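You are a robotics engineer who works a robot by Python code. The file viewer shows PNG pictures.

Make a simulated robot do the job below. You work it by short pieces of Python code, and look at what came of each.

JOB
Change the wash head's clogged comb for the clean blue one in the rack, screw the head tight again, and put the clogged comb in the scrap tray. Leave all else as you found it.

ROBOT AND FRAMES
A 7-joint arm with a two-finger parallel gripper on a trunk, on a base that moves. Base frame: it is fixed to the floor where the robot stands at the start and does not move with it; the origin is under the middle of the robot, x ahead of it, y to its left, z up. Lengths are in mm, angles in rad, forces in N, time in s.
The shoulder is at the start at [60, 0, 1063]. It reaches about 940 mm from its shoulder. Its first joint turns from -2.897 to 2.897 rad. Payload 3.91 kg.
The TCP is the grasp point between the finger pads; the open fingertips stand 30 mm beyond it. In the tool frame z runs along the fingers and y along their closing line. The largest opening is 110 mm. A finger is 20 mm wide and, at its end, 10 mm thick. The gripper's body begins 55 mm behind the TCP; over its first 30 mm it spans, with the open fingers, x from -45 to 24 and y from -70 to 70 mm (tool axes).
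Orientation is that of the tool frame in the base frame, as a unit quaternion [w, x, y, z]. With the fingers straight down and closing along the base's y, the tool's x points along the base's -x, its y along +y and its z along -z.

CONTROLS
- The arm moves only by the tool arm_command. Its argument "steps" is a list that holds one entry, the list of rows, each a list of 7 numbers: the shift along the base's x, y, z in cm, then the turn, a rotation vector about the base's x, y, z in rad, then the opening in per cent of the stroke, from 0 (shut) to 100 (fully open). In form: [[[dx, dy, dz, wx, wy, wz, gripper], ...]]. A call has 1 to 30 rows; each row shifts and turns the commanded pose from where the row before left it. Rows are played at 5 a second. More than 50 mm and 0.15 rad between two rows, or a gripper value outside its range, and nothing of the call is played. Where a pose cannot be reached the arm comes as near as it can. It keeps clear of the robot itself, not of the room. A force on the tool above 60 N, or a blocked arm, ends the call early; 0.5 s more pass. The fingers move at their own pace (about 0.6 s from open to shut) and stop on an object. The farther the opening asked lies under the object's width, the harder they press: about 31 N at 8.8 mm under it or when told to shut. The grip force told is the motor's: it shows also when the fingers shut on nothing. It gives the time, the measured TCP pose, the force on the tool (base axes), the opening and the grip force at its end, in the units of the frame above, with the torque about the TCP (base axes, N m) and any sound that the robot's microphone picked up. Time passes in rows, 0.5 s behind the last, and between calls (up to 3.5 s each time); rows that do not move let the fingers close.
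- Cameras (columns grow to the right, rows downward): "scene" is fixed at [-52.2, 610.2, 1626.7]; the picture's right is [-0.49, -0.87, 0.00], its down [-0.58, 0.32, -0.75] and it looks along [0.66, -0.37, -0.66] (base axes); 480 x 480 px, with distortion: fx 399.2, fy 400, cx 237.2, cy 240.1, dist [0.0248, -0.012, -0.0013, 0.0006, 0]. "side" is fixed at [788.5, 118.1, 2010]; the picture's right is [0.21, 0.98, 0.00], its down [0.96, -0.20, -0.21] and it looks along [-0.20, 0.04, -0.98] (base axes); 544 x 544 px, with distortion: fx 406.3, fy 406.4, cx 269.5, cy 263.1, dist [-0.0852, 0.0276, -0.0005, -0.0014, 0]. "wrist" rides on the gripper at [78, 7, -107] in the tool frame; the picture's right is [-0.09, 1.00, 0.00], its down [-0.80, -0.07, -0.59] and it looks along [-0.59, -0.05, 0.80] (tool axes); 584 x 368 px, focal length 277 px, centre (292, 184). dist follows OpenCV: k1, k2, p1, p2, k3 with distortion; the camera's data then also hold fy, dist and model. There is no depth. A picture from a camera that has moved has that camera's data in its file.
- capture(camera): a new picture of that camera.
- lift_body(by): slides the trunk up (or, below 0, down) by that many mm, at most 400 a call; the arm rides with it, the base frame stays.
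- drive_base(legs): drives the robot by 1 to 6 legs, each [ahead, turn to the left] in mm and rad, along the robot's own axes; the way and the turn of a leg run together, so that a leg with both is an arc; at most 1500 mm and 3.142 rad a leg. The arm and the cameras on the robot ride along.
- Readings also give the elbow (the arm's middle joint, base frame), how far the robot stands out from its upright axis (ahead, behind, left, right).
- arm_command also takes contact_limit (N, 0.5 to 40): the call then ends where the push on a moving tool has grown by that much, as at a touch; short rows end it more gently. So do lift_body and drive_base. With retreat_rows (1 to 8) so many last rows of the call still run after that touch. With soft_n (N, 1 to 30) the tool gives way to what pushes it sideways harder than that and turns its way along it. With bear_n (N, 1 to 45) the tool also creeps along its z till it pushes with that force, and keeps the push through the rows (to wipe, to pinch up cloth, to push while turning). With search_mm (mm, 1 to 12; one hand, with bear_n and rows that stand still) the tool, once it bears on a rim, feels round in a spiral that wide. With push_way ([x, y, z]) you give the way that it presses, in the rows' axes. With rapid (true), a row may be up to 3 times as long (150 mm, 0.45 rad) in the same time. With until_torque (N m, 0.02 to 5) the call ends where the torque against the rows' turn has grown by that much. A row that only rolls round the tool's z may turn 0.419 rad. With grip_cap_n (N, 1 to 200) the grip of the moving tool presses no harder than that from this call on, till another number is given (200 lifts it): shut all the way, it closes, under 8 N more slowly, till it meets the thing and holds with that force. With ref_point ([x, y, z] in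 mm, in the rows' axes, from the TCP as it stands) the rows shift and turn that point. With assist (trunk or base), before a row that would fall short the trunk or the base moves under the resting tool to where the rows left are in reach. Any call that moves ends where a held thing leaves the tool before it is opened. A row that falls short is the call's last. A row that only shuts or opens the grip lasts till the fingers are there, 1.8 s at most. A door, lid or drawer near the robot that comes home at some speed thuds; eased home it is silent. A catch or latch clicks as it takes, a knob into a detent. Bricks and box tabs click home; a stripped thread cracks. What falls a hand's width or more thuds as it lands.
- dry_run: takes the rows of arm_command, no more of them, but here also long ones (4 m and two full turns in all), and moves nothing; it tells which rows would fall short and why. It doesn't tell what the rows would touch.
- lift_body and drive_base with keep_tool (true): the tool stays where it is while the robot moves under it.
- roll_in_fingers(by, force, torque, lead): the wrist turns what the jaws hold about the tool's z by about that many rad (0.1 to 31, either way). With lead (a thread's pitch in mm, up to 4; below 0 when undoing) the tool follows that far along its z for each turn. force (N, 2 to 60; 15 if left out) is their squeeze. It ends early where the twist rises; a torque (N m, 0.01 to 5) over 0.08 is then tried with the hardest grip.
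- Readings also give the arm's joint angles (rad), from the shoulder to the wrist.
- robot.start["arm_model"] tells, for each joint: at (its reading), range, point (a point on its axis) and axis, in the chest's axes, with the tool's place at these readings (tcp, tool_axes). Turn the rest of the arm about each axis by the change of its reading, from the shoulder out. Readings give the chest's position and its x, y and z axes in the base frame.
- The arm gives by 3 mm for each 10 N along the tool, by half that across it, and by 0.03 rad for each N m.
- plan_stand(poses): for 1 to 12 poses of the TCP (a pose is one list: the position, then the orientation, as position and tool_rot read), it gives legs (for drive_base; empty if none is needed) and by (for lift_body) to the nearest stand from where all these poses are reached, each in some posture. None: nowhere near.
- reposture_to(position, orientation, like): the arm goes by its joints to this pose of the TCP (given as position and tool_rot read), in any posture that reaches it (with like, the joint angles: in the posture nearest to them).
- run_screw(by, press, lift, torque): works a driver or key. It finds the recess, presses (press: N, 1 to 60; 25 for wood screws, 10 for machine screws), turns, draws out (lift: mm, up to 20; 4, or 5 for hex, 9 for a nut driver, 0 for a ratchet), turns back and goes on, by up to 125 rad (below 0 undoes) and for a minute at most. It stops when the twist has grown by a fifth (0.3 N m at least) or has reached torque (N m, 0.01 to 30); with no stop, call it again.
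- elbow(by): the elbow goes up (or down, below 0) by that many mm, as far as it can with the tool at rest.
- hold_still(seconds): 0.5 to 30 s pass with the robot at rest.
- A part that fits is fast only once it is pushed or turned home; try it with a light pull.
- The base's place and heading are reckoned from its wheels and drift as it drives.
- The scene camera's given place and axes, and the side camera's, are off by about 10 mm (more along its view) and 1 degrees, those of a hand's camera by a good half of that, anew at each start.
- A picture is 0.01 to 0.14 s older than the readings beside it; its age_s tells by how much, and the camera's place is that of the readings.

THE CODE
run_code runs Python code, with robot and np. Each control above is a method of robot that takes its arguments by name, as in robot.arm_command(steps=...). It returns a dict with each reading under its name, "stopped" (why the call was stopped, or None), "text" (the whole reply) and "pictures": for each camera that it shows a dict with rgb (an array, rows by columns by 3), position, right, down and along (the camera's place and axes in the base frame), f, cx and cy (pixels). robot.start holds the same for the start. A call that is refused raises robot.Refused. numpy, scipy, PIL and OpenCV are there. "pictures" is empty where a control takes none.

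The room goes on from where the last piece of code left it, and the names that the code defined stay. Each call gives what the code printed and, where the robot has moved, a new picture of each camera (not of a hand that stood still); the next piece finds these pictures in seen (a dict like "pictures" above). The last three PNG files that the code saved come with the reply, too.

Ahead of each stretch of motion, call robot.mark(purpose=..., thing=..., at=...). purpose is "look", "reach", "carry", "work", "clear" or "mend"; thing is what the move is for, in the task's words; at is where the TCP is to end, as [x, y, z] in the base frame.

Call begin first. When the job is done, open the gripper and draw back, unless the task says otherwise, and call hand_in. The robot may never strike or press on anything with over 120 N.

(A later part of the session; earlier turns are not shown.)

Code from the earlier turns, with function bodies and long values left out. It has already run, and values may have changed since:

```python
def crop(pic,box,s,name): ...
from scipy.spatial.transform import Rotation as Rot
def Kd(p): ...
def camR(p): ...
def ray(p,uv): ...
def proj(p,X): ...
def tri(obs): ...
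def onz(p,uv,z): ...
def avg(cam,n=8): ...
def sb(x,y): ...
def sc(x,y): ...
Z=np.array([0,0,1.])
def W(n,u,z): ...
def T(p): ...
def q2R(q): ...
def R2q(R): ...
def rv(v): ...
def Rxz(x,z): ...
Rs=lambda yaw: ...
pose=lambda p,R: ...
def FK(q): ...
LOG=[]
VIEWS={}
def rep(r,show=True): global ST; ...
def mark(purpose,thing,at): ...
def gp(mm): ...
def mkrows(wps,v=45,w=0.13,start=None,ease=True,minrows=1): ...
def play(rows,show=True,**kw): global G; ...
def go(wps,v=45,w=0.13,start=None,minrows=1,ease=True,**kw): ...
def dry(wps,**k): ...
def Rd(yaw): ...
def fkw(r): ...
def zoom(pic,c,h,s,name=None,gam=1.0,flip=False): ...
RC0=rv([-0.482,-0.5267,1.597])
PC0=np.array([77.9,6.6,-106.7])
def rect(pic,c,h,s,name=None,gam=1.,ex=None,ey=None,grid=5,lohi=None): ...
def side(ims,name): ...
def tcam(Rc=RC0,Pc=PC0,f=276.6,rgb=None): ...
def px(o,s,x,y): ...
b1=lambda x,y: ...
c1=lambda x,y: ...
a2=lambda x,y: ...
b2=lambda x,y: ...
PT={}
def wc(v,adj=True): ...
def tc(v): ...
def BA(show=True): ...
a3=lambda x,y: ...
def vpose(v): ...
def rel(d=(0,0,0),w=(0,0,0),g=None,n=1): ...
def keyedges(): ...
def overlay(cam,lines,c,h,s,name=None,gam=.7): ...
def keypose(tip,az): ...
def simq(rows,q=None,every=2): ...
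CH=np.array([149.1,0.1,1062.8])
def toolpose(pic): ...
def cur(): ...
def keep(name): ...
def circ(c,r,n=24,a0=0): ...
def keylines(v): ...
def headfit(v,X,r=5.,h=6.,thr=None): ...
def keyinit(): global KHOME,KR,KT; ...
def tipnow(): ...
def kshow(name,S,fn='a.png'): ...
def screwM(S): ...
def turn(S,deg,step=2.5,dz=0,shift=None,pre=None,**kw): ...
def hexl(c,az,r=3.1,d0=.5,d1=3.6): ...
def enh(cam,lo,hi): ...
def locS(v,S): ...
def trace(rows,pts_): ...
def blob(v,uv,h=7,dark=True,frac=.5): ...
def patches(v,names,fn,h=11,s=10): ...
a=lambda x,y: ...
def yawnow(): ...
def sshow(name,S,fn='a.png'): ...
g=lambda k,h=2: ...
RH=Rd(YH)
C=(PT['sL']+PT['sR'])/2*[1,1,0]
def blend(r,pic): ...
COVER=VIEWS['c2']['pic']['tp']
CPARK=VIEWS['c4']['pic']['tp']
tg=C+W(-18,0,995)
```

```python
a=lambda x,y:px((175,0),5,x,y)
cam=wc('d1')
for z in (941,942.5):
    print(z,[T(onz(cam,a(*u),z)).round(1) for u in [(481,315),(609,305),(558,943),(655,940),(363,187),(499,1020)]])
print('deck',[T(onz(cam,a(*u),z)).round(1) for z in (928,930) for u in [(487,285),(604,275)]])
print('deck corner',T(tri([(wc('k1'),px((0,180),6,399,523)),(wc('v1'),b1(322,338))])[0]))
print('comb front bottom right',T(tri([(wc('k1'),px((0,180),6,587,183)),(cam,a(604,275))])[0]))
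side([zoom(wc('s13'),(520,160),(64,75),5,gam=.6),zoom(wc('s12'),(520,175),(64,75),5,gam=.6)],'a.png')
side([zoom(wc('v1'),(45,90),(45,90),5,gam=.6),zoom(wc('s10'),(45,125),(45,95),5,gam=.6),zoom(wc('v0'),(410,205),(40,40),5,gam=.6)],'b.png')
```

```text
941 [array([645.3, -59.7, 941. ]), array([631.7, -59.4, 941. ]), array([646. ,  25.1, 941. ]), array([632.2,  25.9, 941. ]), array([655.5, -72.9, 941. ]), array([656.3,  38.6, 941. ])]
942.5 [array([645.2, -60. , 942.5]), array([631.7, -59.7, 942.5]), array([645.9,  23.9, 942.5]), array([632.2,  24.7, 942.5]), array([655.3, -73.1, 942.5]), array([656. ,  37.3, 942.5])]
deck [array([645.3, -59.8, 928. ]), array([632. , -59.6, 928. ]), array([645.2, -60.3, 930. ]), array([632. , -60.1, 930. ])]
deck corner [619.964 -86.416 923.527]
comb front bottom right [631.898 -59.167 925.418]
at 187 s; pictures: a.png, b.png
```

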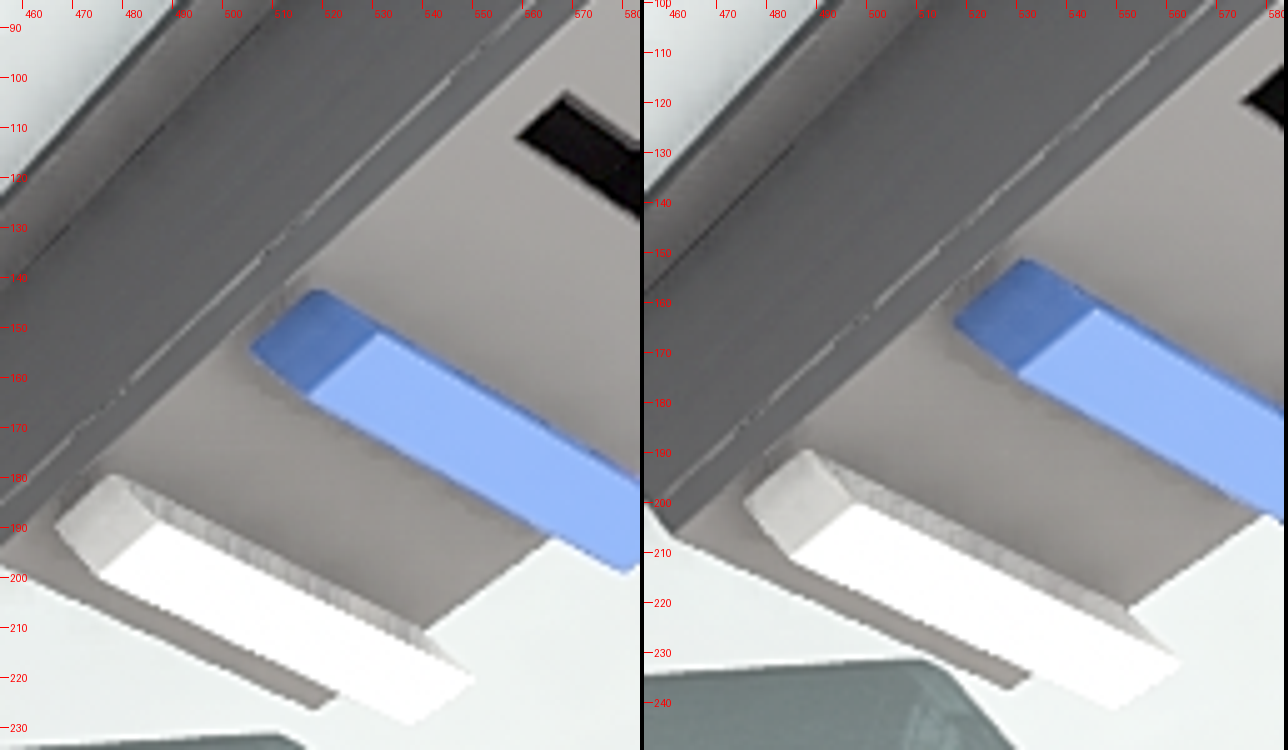

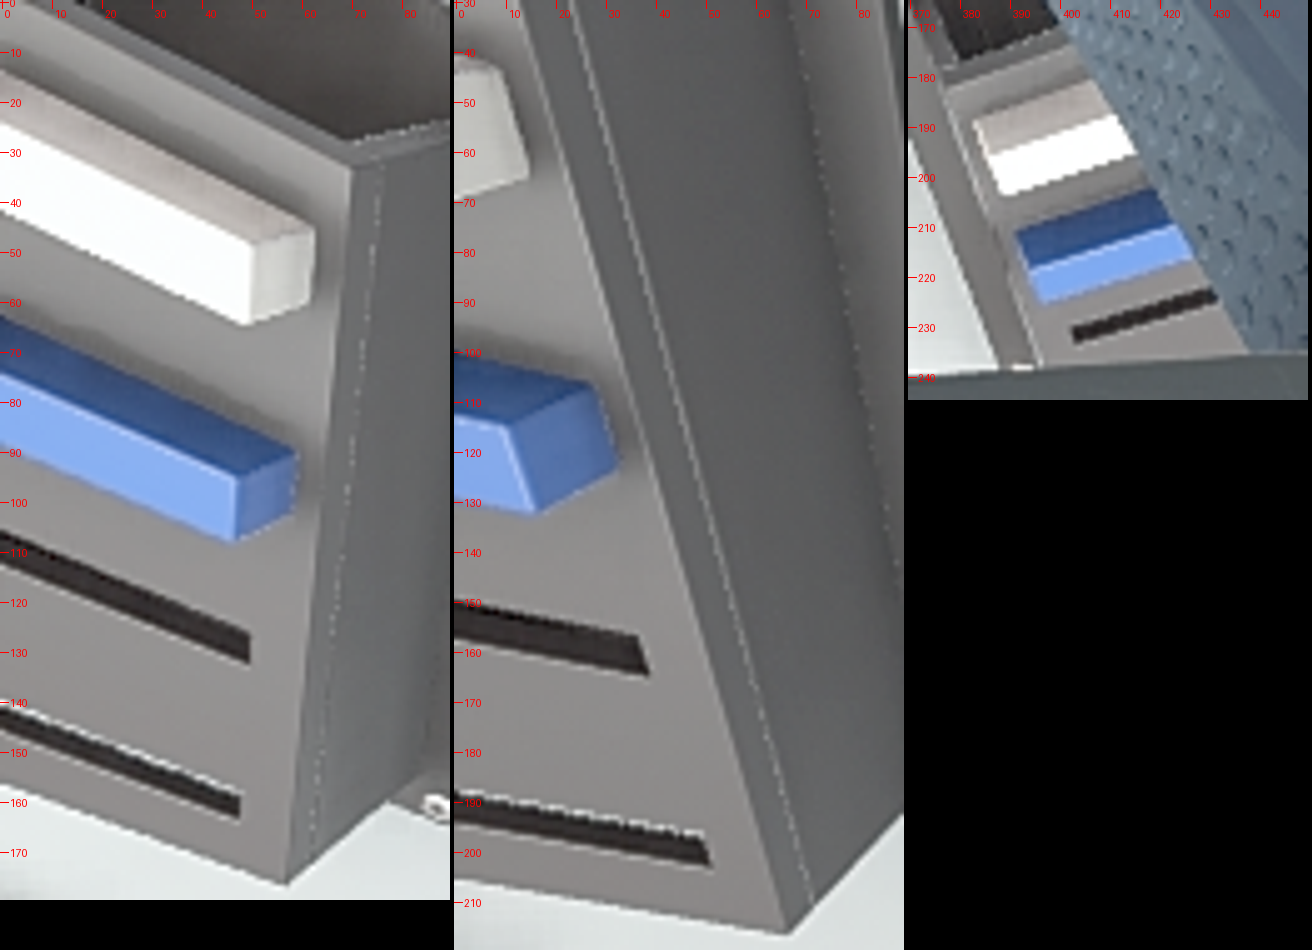

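```python
A=lambda x,y:px((456,85),5,x,y);B1=lambda x,y:px((0,0),5,x,y);B2=lambda x,y:px((0,30),5,x-454,y);B3=lambda x,y:px((370,165),5,x-908,y)
for k,o in {'blueFLtop':[('s13',A(309,397)),('v1',B1(236,478)),('s10',B2(510,426))],'blueBLtop':[('s13',A(378,332)),('v1',B1(235,541)),('s10',B2(537,515))],
 'blueFLbot':[('s13',A(249,350)),('v1',B1(298,452)),('s10',B2(592,385))],'slotBL':[('s13',A(566,92)),('v1',B1(250,666)),('s10',B2(651,677))],'slotFL':[('s13',A(515,139)),('v1',B1(250,634)),('s10',B2(639,637))]}.items():
    X,e=tri([(wc(v),u) for v,u in o]);PT[k]=X;print(k,T(X),e)
print('blue R',T(onz(wc('v0'),B3(1029,272),PT['blueFLtop'][2])),T(onz(wc('v0'),B3(1043,305),PT['blueFLtop'][2])),T(onz(wc('s13'),A(624,574),PT['blueFLtop'][2])))
print('slot R',T(onz(wc('v0'),B3(1072,335),PT['slotFL'][2])))
CB=W(638.8,-17.0,958)
r=go([(CB+Z*8,RH,gp(23))],v=15)
r=go([(CB,RH,gp(23))],v=4,ease=False,contact_limit=4)
print(T(cur()[0]-CB),yawnow())
if not r['stopped']:
    keep('d2');r=play(rel(g=0));keep('d3');COMB=cur()
    mark('carry','clogged comb out of the head',CB+Z*60)
    r=play(rel(8*Z,n=2)+rel(10*Z,n=2),contact_limit=10)
    keep('d4')
    side([zoom(wc('d2'),(290,130),(45,100),4,gam=.9),zoom(wc('d3'),(290,130),(45,100),4,gam=.9),zoom(wc('d4'),(290,130),(45,100),4,gam=.9)],'a.png')
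    zoom(avg('scene',3),(240,245),40,10,'b.png')
```

```text
blueFLtop [ 696.322 -254.002  919.632] [0.6, 0.11, 0.67]
blueBLtop [ 709.258 -253.907  919.561] [0.21, 0.24, 0.22]
blueFLbot [ 696.18  -253.52   905.306] [0.46, 0.21, 0.27]
slotBL [ 748.359 -259.405  904.387] [0.51, 0.1, 0.42]
slotFL [ 740.251 -259.208  904.749] [0.45, 0.16, 0.6]
blue R [ 696.291 -339.758  919.632] [ 709.995 -339.25   919.632] [ 695.573 -339.382  919.632]
slot R [ 742.66  -333.896  904.749]
t 187.7 T [637.8 -15.5 966.6] F [-1.5  0.1 -0.1] M [-0.007 -0.019 -0.01 ] w 23.9 0.1 q [0.148, 0.503, 0.787, 2.002, -0.485, 0.822, -1.004] stop None []
t 188.6 T [638.  -18.5 959.7] F [ 0.3  0.2 -0.1] M [ 0.006 -0.013  0.03 ] w 23.9 0.0 q [0.145, 0.52, 0.777, 2.004, -0.494, 0.817, -1.004] stop None []
[-0.552 -1.109  0.391] 89.46851453126973
t 189.2 T [638.1 -18.7 959.6] F [-0.1 -0.4  0.3] M [ 0.009 -0.003  0.01 ] w 12.9 30.9 q [0.145, 0.52, 0.777, 2.004, -0.494, 0.817, -1.004] stop None []
t 190.4 T [639.  -17.2 976.8] F [-0.1  0.3 -0.2] M [0.016 0.015 0.   ] w 12.9 31.5 q [0.166, 0.489, 0.801, 1.988, -0.459, 0.857, -1.03] stop None []
scene noise 1.0991868508776115
b.png origin 200 205 scale 10
at 190 s; pictures: scene, wrist, side, a.png, b.png
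```

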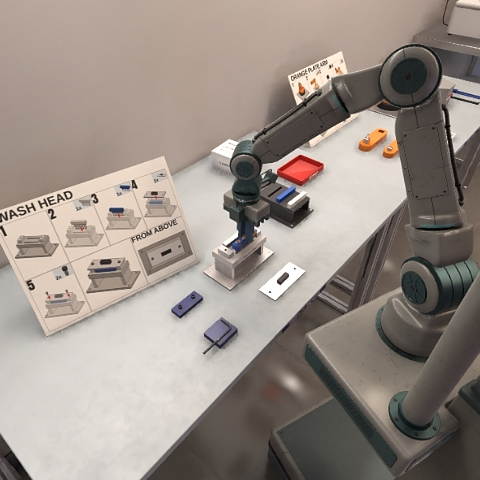

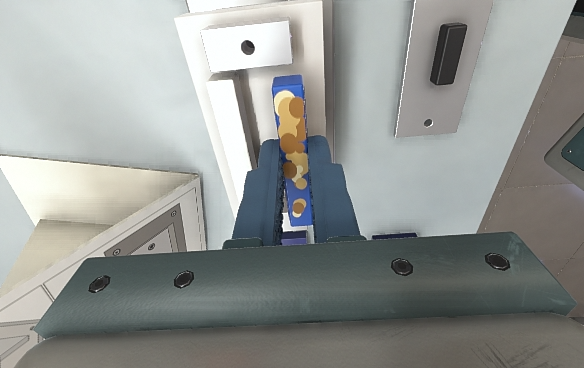

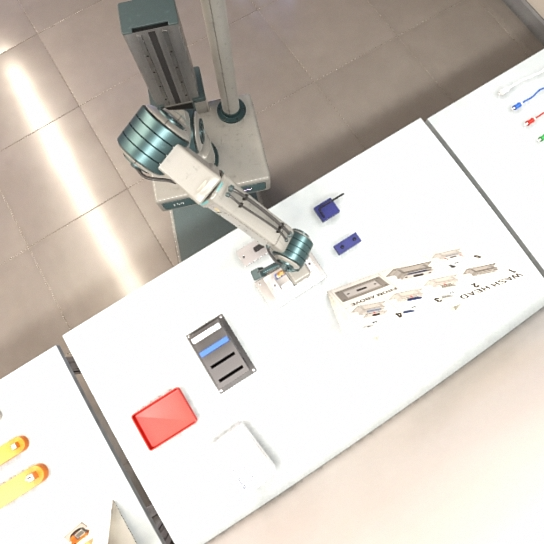

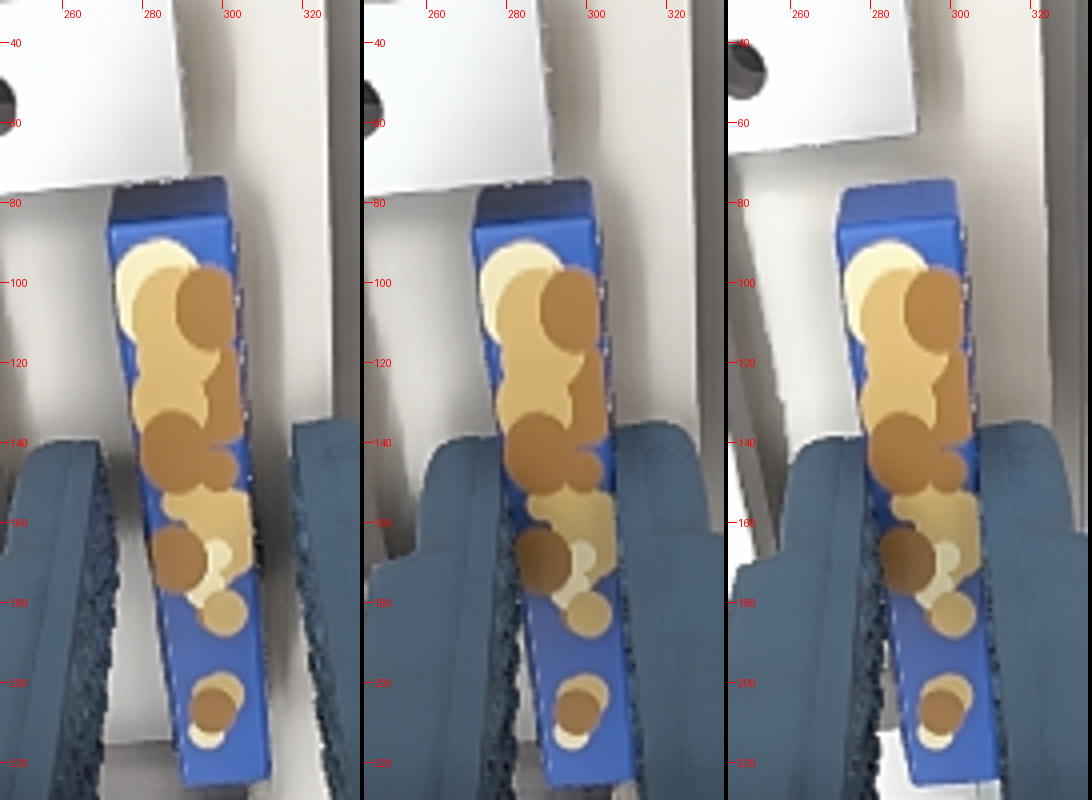

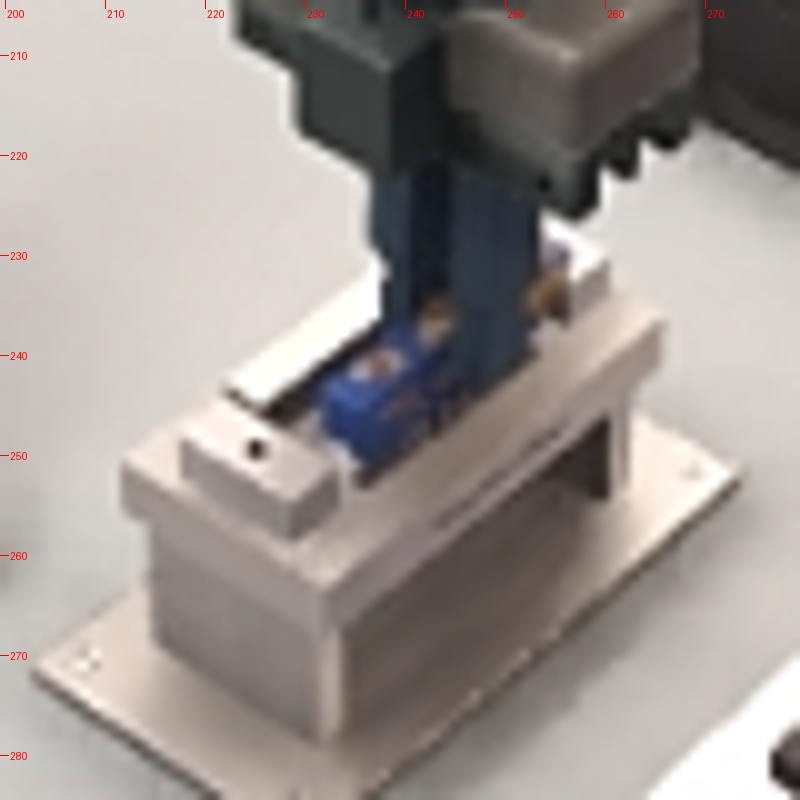

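```python
r=play(rel(10*Z)+rel(32*Z,n=2)+rel(10*Z))
keep('d5');s_=avg('scene',3)
zoom(s_,(240,235),35,14,'b.png',gam=.8)
zoom(wc('d5'),(280,110),(70,110),4,'a.png',gam=.9)
```

```text
t 191.7 T [ 638.8  -16.9 1028.7] F [ 0.7  0.7 -0.1] M [0.001 0.032 0.02 ] w 12.9 31.0 q [0.22, 0.407, 0.86, 1.929, -0.367, 0.974, -1.105] stop None []
scene noise 1.099787994584156
b.png origin 205 200 scale 14
a.png origin 210 0 scale 4
at 192 s; pictures: scene, wrist, side, b.png, a.png
```

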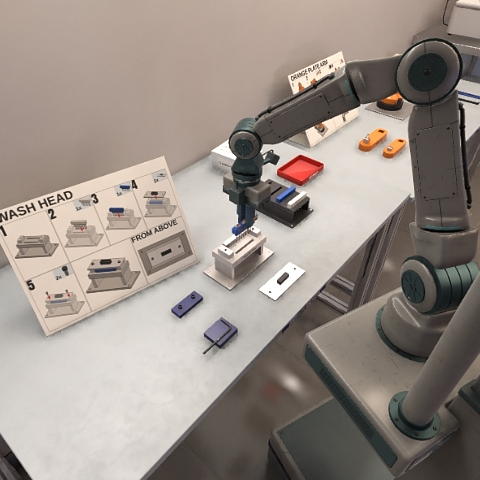

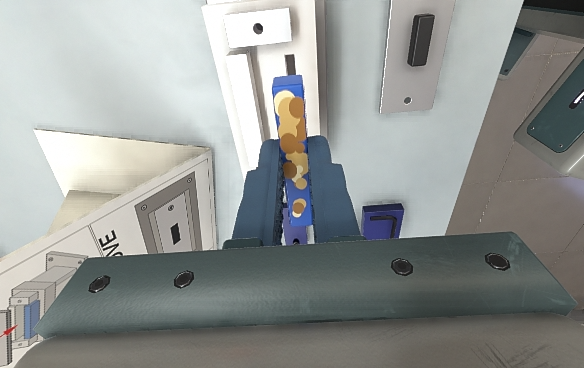

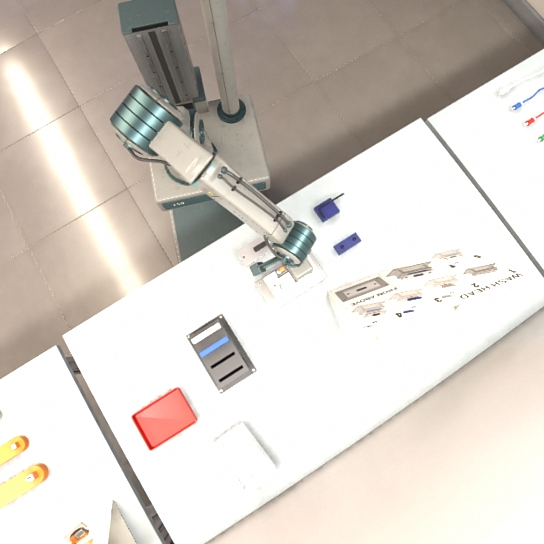

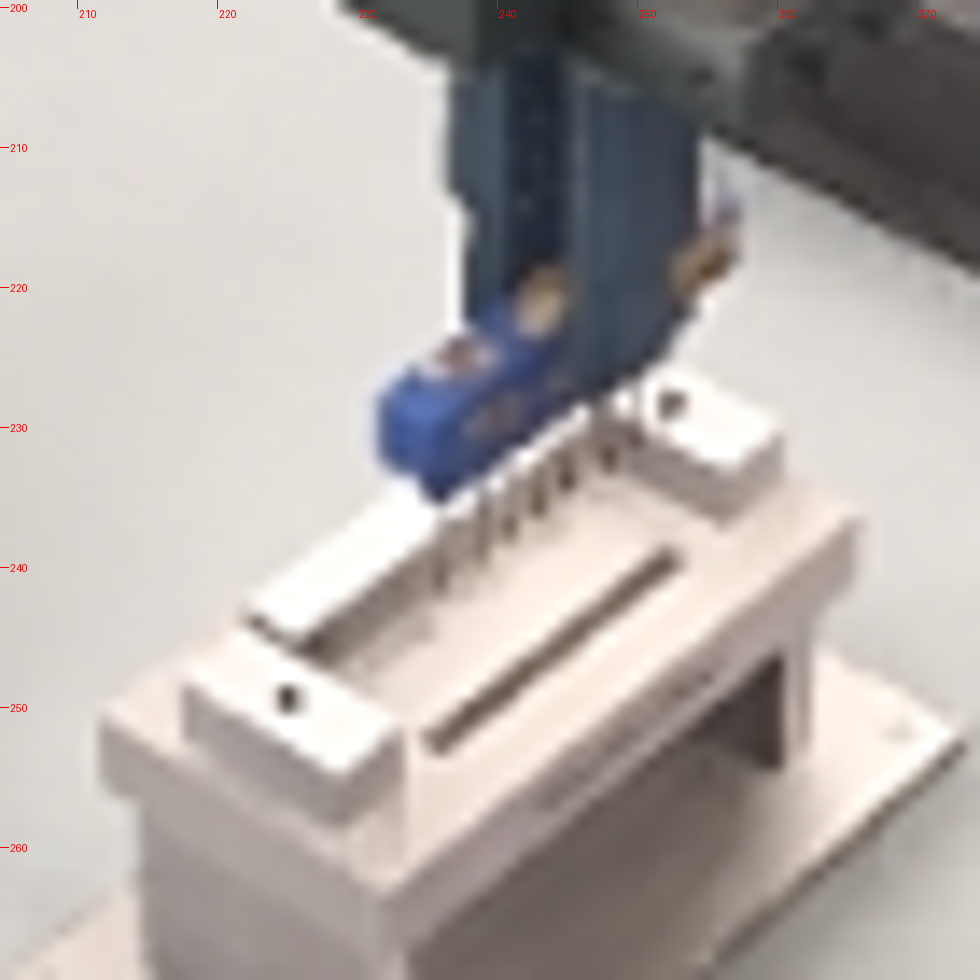

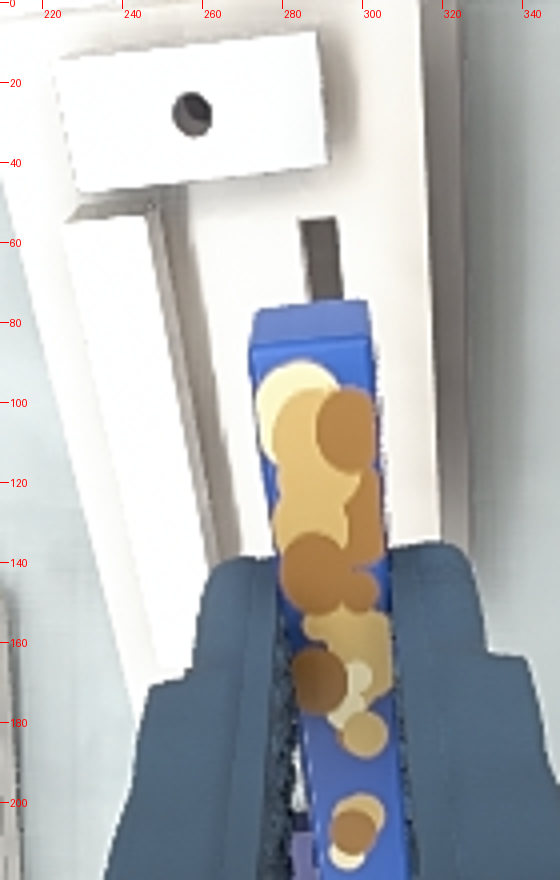

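```python
a=lambda x,y:px((210,0),4,x,y)
print('slot end',T(onz(wc('d5'),a(299,220),924.5)),T(onz(wc('d5'),a(336,217),924.5)))
RP=W(743.5,-297.9,938.5)
mark('carry','clogged comb to an empty rack slot',RP)
r=go([(W(690,-150,1030),RH,0),(RP+W(-5,14,78),RH,0),(RP+Z*48,RH,0)])
keep('d6');print(T(cur()[0]-RP),yawnow())
zoom(wc('d6'),(290,120),(120,120),5,'a.png',gam=.6)
```

```text
slot end [642.036 -53.55  924.5  ] [635.621 -53.369 924.5  ]
t 193.9 T [ 742.4 -298.8  987.6] F [ 0.5  0.5 -0.9] M [-0.021  0.029  0.01 ] w 12.9 31.2 q [0.459, 0.789, 0.703, 1.405, -0.532, 1.14, -1.606] stop None []
[-0.581 -1.118 49.818] 89.9212867410412
a.png origin 170 0 scale 5
at 194 s; pictures: scene, wrist, side, a.png
```

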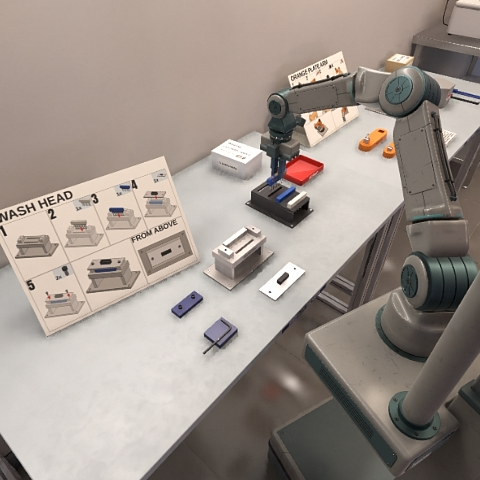

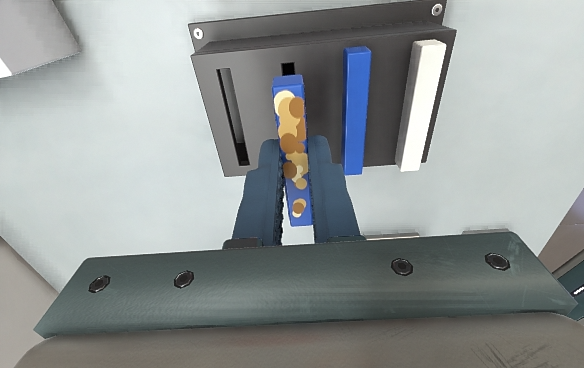

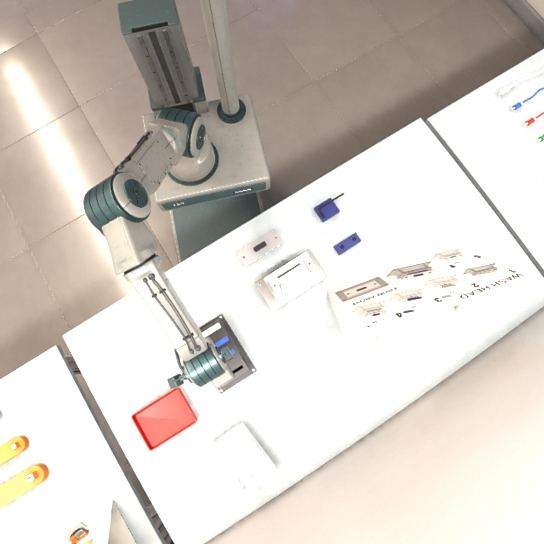

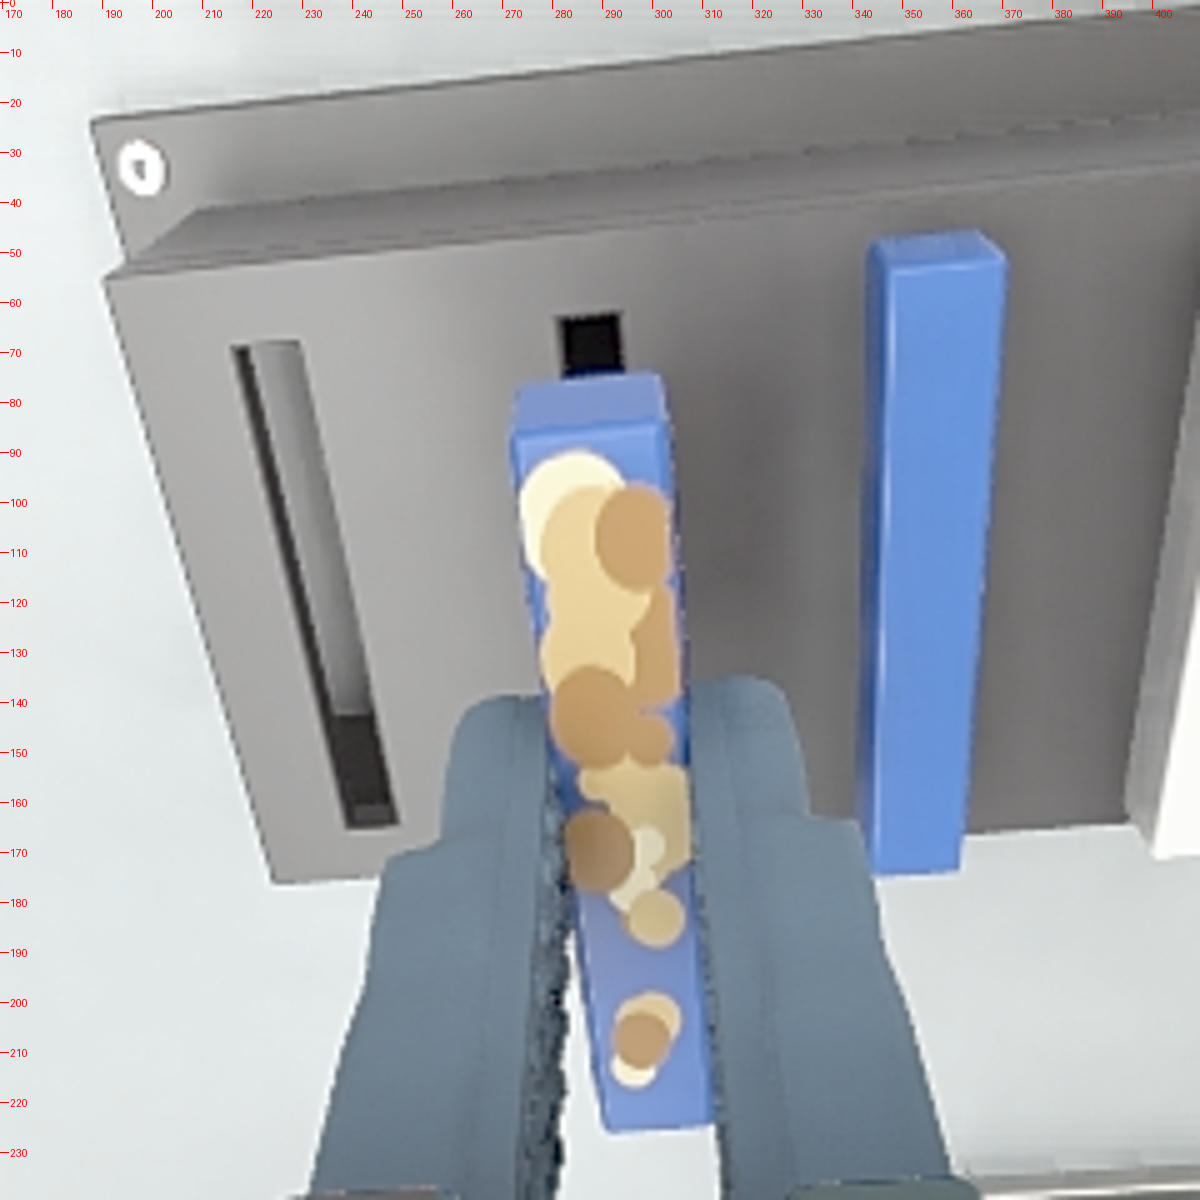

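```python
a=lambda x,y:px((170,0),5,x,y);cam=wc('d6')
s3=np.array([T(onz(cam,a(*u),904.3)) for u in [(556,316),(623,310)]]);s4=np.array([T(onz(cam,a(*u),904.3)) for u in [(231,346),(300,339),(346,830),(401,827)]])
bl=np.array([T(onz(cam,a(*u),920)) for u in [(887,269),(1007,258),(873,879),(961,874)]])
print(s3,s4,bl,bl.mean(0))
RP=W(s3[:,0].mean(),s4[:,1].mean()+.2-1.3,938.5);print(T(RP))
r=go([(RP+Z*34,RH,0),(RP+Z*4,RH,0)],v=7,ease=False,contact_limit=4)
if not r['stopped']: r=play(rel(-6*Z,n=3),contact_limit=3)
keep('d7');print(T(cur()[0]-RP))
zoom(wc('d7'),(290,120),(120,120),4,'a.png',gam=.6)
```

```text
[[ 748.406 -334.607  904.3  ]
 [ 739.855 -334.53   904.3  ]] [[ 790.503 -334.878  904.3  ]
 [ 781.462 -334.896  904.3  ]
 [ 790.919 -260.698  904.3  ]
 [ 782.031 -260.442  904.3  ]] [[ 709.204 -339.633  920.   ]
 [ 695.621 -339.53   920.   ]
 [ 709.161 -254.404  920.   ]
 [ 696.006 -254.097  920.   ]] [ 702.498 -296.916  920.   ]
[ 744.131 -298.828  938.5  ]
t 196.1 T [ 745.  -298.1  939.6] F [-0.7  0.2 -0.3] M [0.008 0.05  0.   ] w 12.9 30.6 q [0.44, 0.846, 0.665, 1.443, -0.567, 1.045, -1.569] stop None []
t 197.3 T [ 744.7 -298.   937.3] F [-0.2 -0.3  0.8] M [ 0.047 -0.017 -0.02 ] w 12.9 31.1 q [0.44, 0.848, 0.663, 1.445, -0.567, 1.04, -1.569] stop stopped in row 3: the force on the tool changed by as much as was asked; the commanded pose now lies on the row's line, as far along as the tool got []
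time_s: 197.3
position: [801.9, -19.7, 937.3]
tool_rot: [0.0, 0.818, -0.576, 0.002]
ft_force: [-0.1, -0.4, 0.8]
wrist_torque: [0.05, 0.0, -0.02]
gripper_width: 12.9
grasp_force: 31.1
joint angles: [0.44, 0.848, 0.663, 1.445, -0.567, 1.04, -1.569]
elbow: [493.3, -108.0, 1291.3]
joints allow a turn about the tool's z of: [5.585, -1.745]
trunk travel left (down, up): [-508.0, 102.0]
robot x, y, heading: [152.8, -1.9, -0.002]
stands out: [713.0, 250.0, 258.0, 258.0]
chest position: [148.7, -0.9, 1060.9]
chest axes: [[1.0, -0.0011, 0.0], [0.0011, 1.0, 0.0], [0.0, 0.0, 1.0]]
stopped in row 3: the force on the tool changed by as much as was asked; the commanded pose now lies on the row's line, as far along as the tool got
[ 0.369  0.071 -0.505]
a.png origin 170 0 scale 4
at 197 s; pictures: scene, wrist, side, a.png
```

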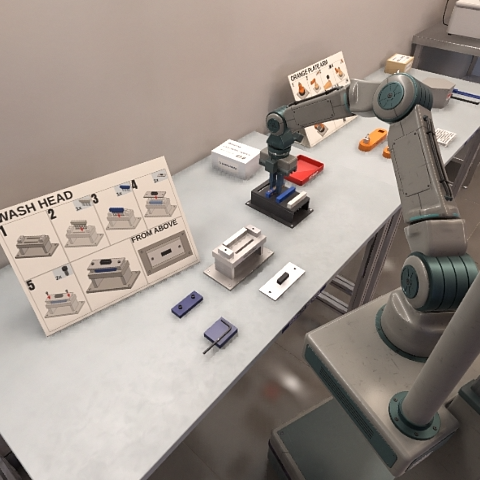

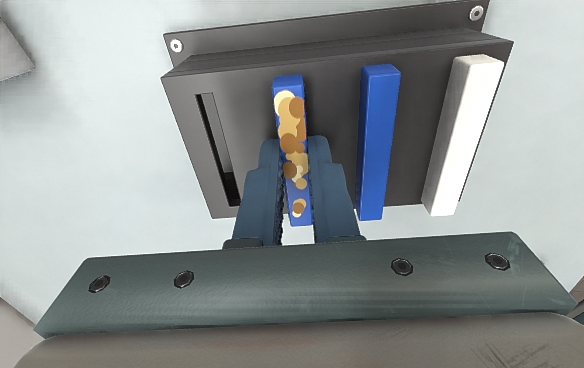

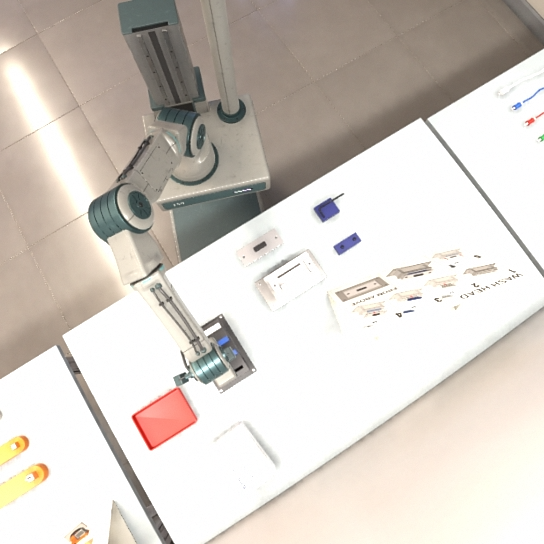

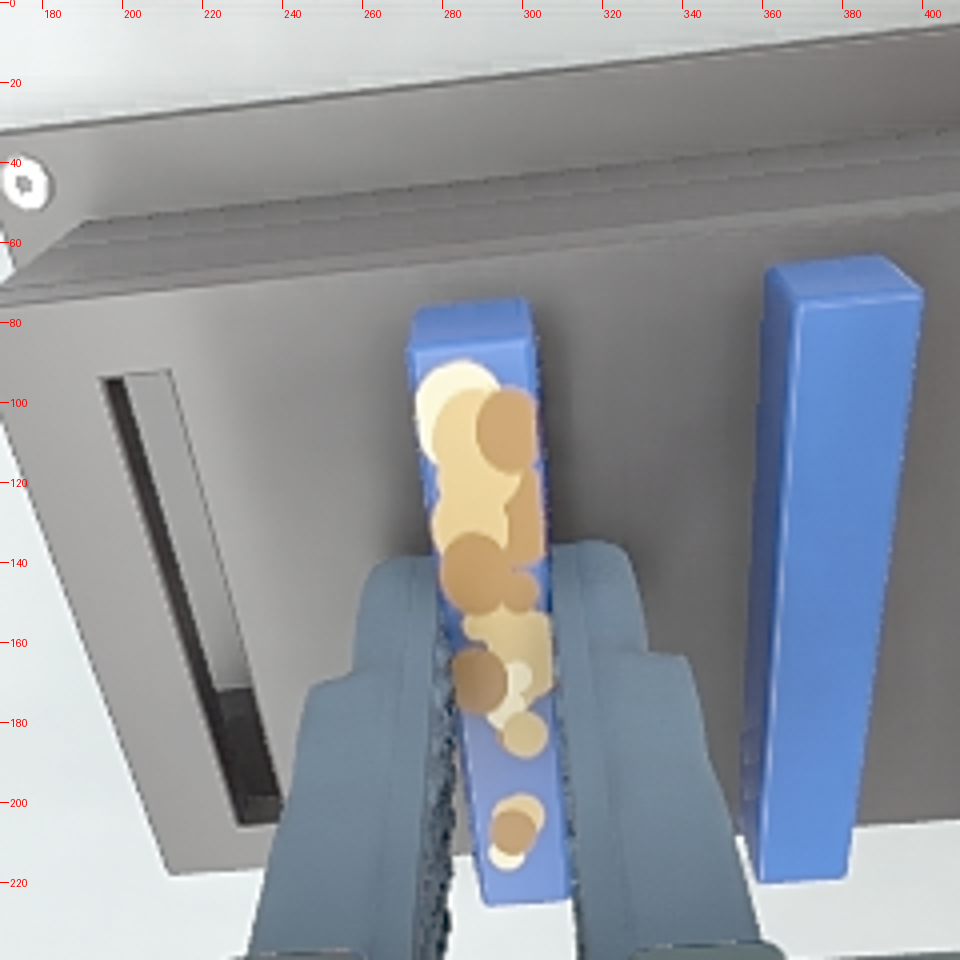

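```python
OLDPARK=cur();p0=OLDPARK[0]
mark('clear','clogged comb',p0+Z*24)
r=play(rel(g=gp(23))+rel(24*Z,g=gp(23),n=2))
NB=W(702.5,-298.2,938.0)
mark('reach','clean blue comb',NB)
r=go([(NB+W(20,0,29),RH,None),(NB+W(1,0,23),RH,None),(NB+Z*8,RH,None)],v=13)
r=go([(NB,RH,None)],v=4,ease=False,contact_limit=4)
print(T(cur()[0]-NB));keep('e1')
if not r['stopped']:
    r=play(rel(g=0));keep('e2')
    side([zoom(wc('e1'),(290,130),(45,100),4,gam=.9),zoom(wc('e2'),(290,130),(45,100),4,gam=.9),zoom(wc('d7'),(290,130),(45,100),4,gam=.9)],'a.png')
```

```text
t 198.6 T [ 745.2 -297.4  961.9] F [ 0.4  0.1 -0.4] M [-0.015  0.016  0.02 ] w 23.0 0.0 q [0.445, 0.819, 0.677, 1.426, -0.546, 1.086, -1.585] stop None []
t 200.1 T [ 701.9 -298.6  944.8] F [ 0.2 -0.6  0.3] M [-0.029 -0.021 -0.03 ] w 23.0 0.1 q [0.518, 0.756, 0.677, 1.604, -0.539, 0.983, -1.583] stop None []
t 201.0 T [ 704.2 -299.4  937.5] F [ 0.1 -0.5 -0.3] M [ 0.002 -0.022 -0.01 ] w 23.0 0.0 q [0.511, 0.764, 0.67, 1.609, -0.553, 0.962, -1.58] stop None []
[ 1.39  -0.296  0.487]
t 201.5 T [ 704.  -299.1  937.6] F [0.1 0.7 0.2] M [-0.007 -0.019  0.01 ] w 13.4 31.2 q [0.511, 0.764, 0.67, 1.611, -0.553, 0.962, -1.58] stop None []
at 202 s; pictures: scene, wrist, side, a.png
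```

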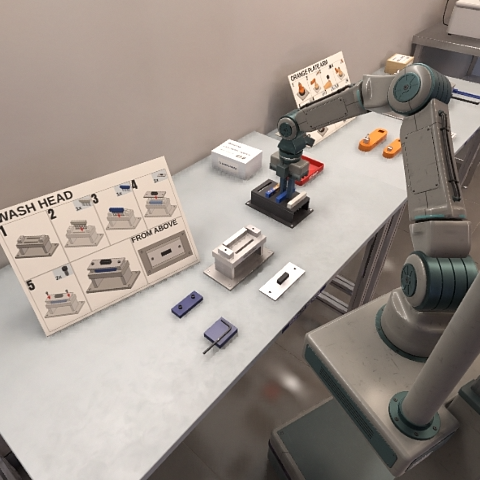

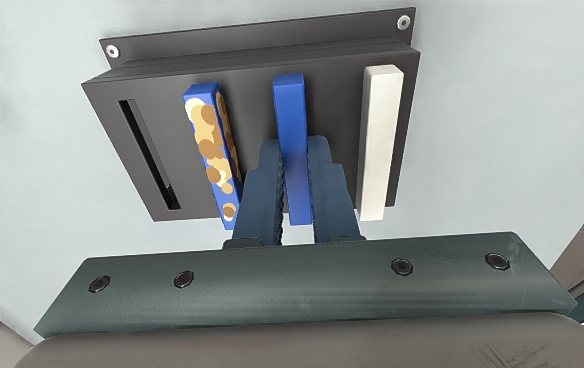

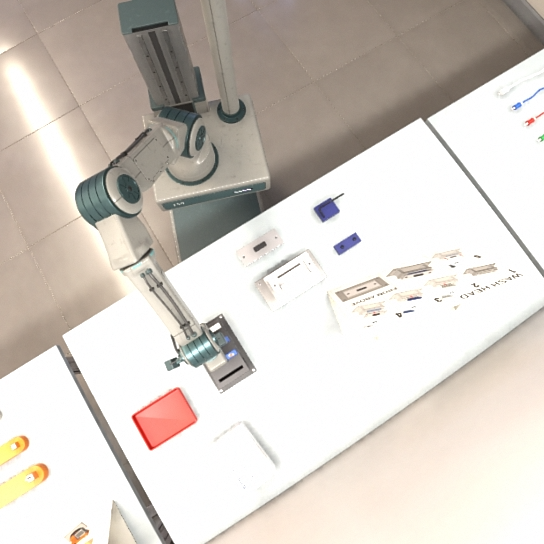

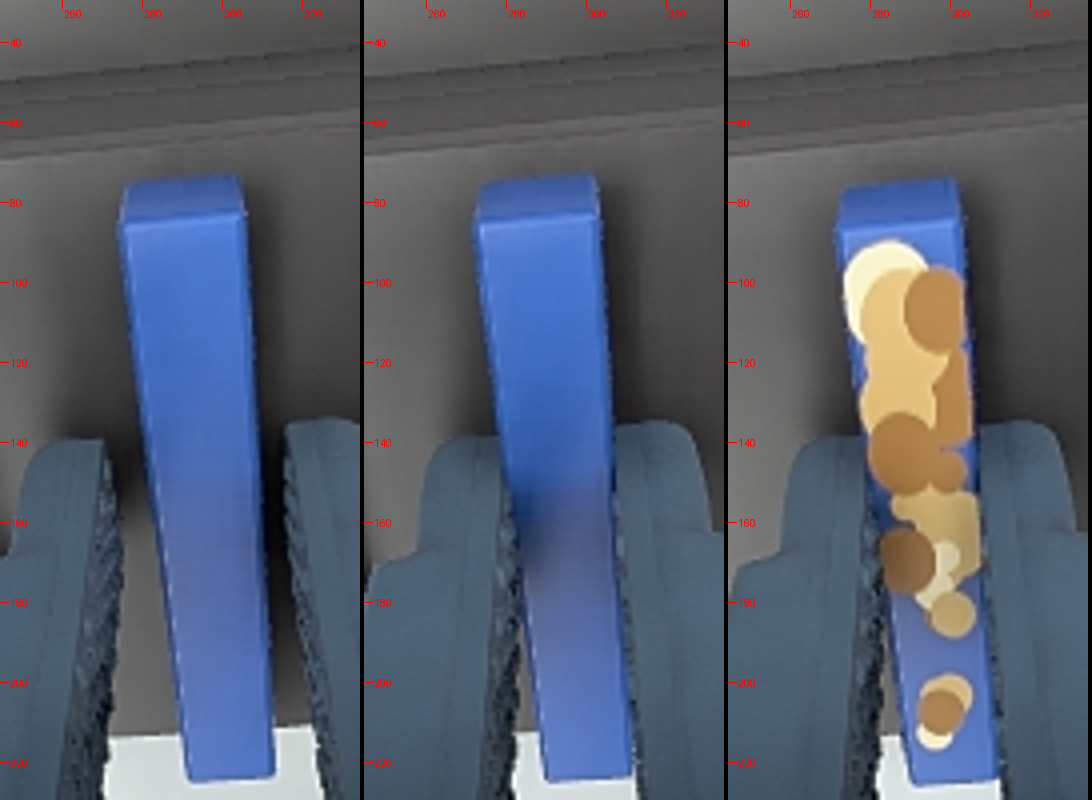

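```python
p0,R0=cur();HB=W(639.0,-17.7,958.4)
mark('carry','clean blue comb into the wash head',HB)
rows=rel(6*Z)+rel(14*Z)+rel(22*Z)+mkrows([(p0+W(-5,22,86),RH,0),(W(660,-110,1032),RH,0),(HB+W(2,-10,68),RH,0),(HB+Z*48,RH,0)],start=(p0+42*Z,R0))
r=play(rows)
keep('e3');print(T(cur()[0]-HB),yawnow(),T(cur()[1][:,2]))
side([zoom(wc('e3'),(280,115),(60,115),5,gam=.9),zoom(wc('d5'),(280,115),(60,115),5,gam=.9)],'a.png')
zoom(avg('scene',3),(240,240),30,14,'b.png',gam=.8)
```

```text
t 204.4 T [ 638.6  -16.2 1009.1] F [ 0.3 -0.2  0.5] M [0.013 0.006 0.01 ] w 13.4 31.2 q [0.194, 0.436, 0.836, 1.953, -0.398, 0.929, -1.077] stop None []
[-0.112  1.341 50.429] 89.40893921128783 [-0.003  0.003 -1.   ]
scene noise 1.1014463262841792
b.png origin 210 210 scale 14
at 204 s; pictures: scene, wrist, side, a.png, b.png
```

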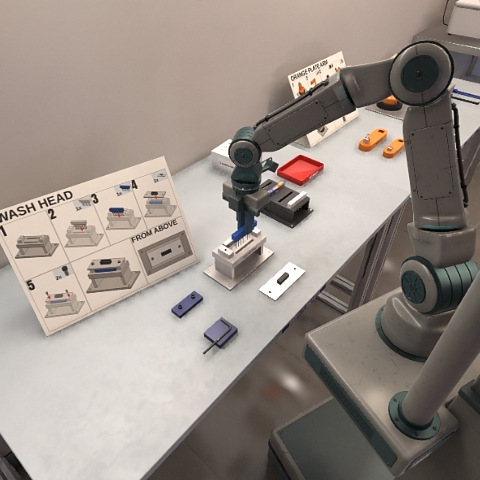

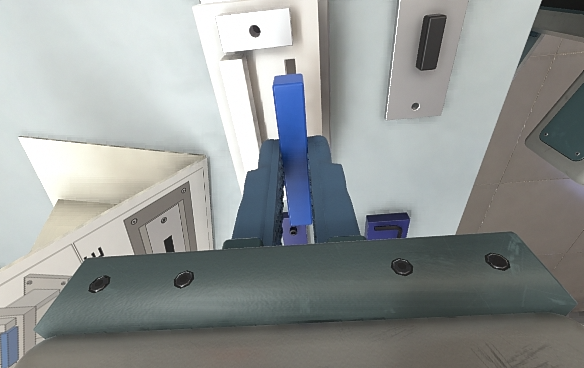

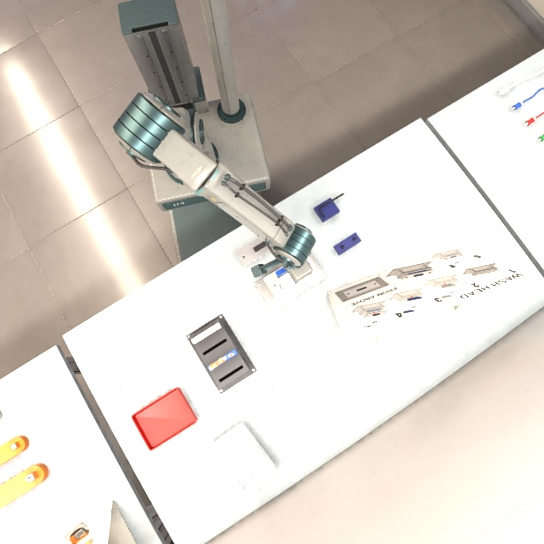

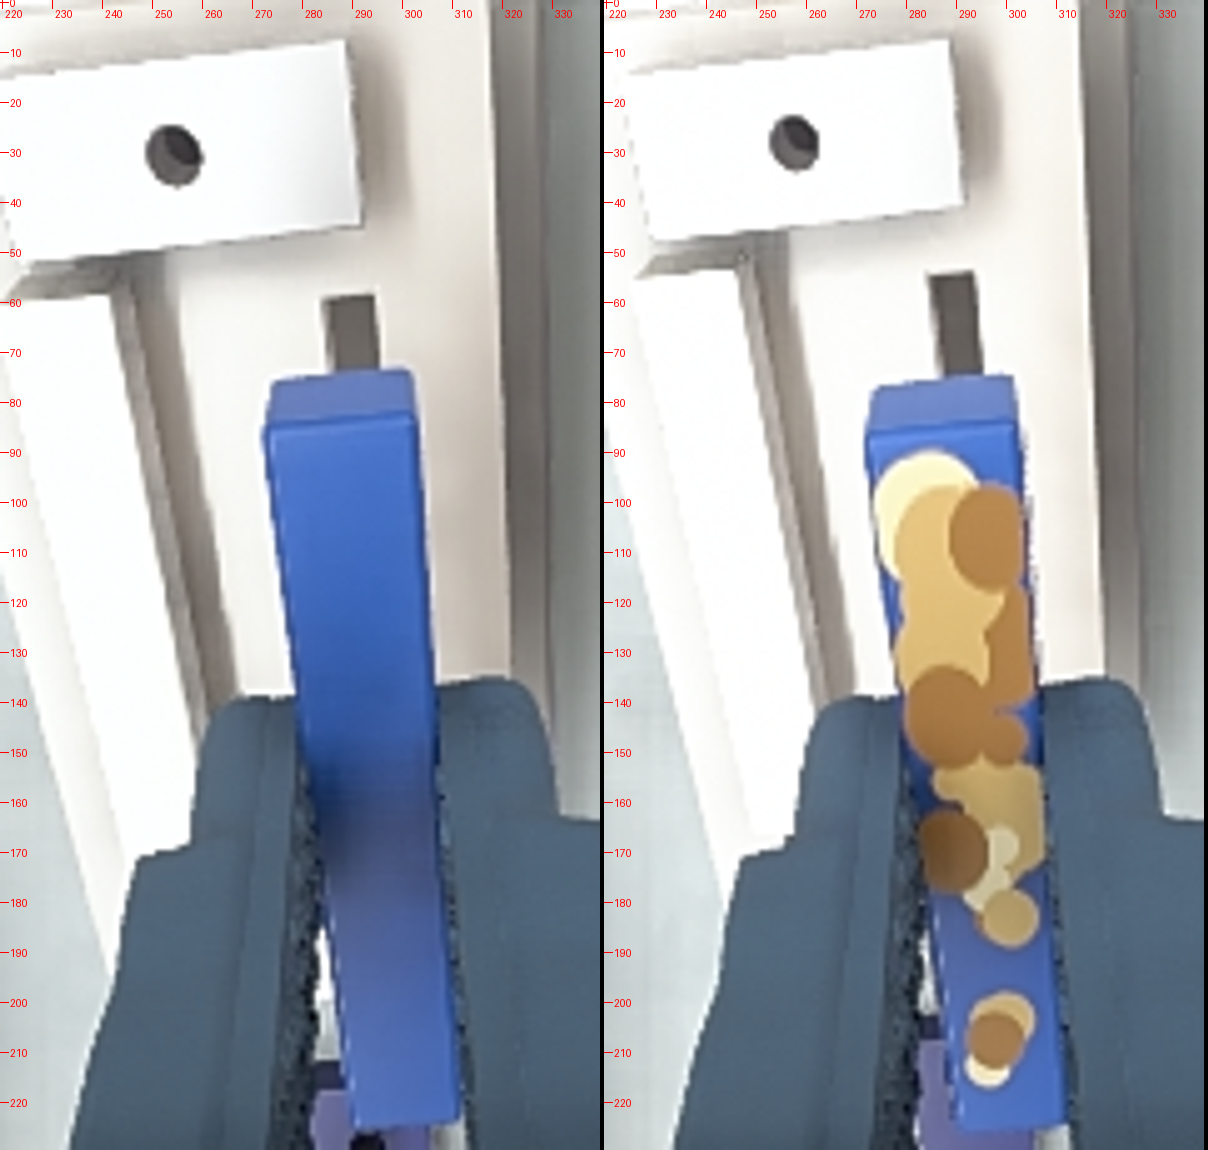

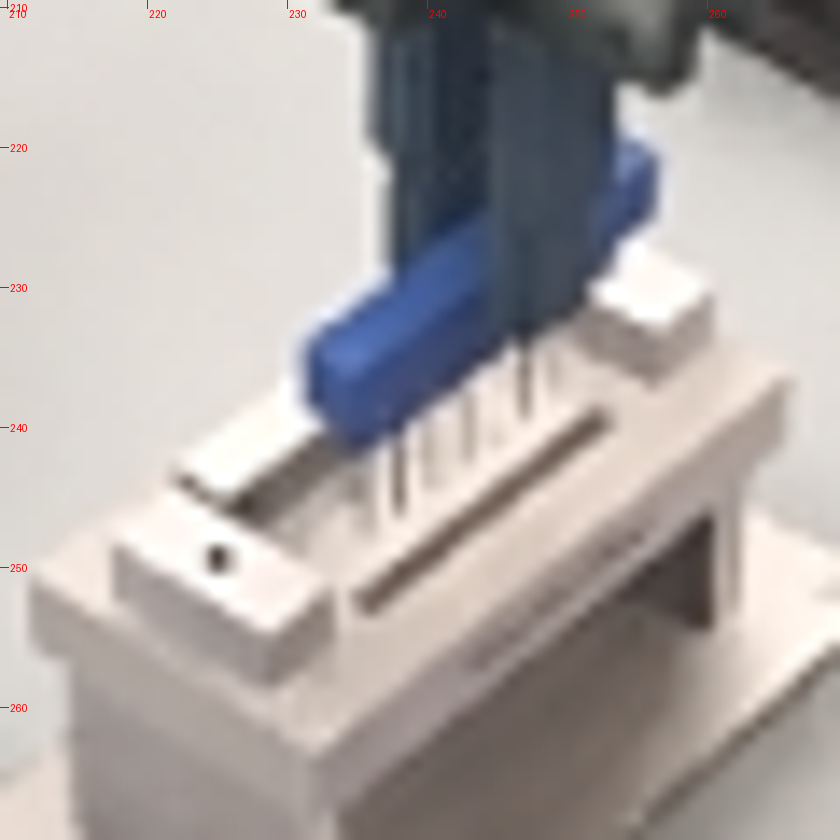

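```python
a=lambda x,y:px((220,0),5,x,y)
print('slot end',T(onz(wc('e3'),a(322,297),924.5)),T(onz(wc('e3'),a(376,293),924.5)))
HB=W(638.8,-17.6,958.4)
r=go([(HB+Z*37,RH,0),(HB+Z*5,RH,0)],v=6.5,ease=False,contact_limit=4)
print(T(cur()[0]-HB))
if not r['stopped']: r=play(rel(-7.5*Z,n=4),contact_limit=4)
keep('e4');print(T(cur()[0]-HB))
side([zoom(wc('e4'),(280,125),(60,115),5,gam=.9),zoom(wc('d3'),(280,125),(60,115),5,gam=.9)],'a.png')
```

```text
slot end [641.435 -53.429 924.5  ] [634.606 -53.198 924.5  ]
t 206.5 T [638.1 -17.2 961. ] F [ 0.2  0.7 -0.7] M [ 0.012 -0.026  0.01 ] w 13.4 30.6 q [0.136, 0.506, 0.768, 2.005, -0.485, 0.817, -1.005] stop None []
[-0.496  0.064  3.247]
t 207.8 T [638.5 -17.4 959.5] F [0.3 0.3 0.8] M [ 0.044  0.005 -0.04 ] w 13.4 31.1 q [0.133, 0.511, 0.763, 2.005, -0.49, 0.812, -1.002] stop stopped in row 4: the force on the tool changed by as much as was asked; the commanded pose now lies on the row's line, as far along as the tool got []
time_s: 207.8
position: [604.5, 206.3, 959.5]
tool_rot: [-0.001, 0.818, -0.575, 0.002]
ft_force: [0.2, 0.4, 0.8]
wrist_torque: [0.04, 0.02, -0.04]
gripper_width: 13.4
grasp_force: 31.1
joint angles: [0.133, 0.511, 0.763, 2.005, -0.49, 0.812, -1.002]
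elbow: [421.3, -0.9, 1382.2]
joints allow a turn about the tool's z of: [5.411, -2.443]
trunk travel left (down, up): [-508.0, 102.0]
robot x, y, heading: [152.8, -1.9, -0.002]
stands out: [516.0, 250.0, 266.0, 258.0]
chest position: [148.7, -0.9, 1060.8]
chest axes: [[1.0, -0.0011, 0.0], [0.0011, 1.0, -0.0001], [0.0, 0.0001, 1.0]]
stopped in row 4: the force on the tool changed by as much as was asked; the commanded pose now lies on the row's line, as far along as the tool got
[ 0.191 -0.483  0.959]
at 208 s; pictures: scene, wrist, side, a.png
```

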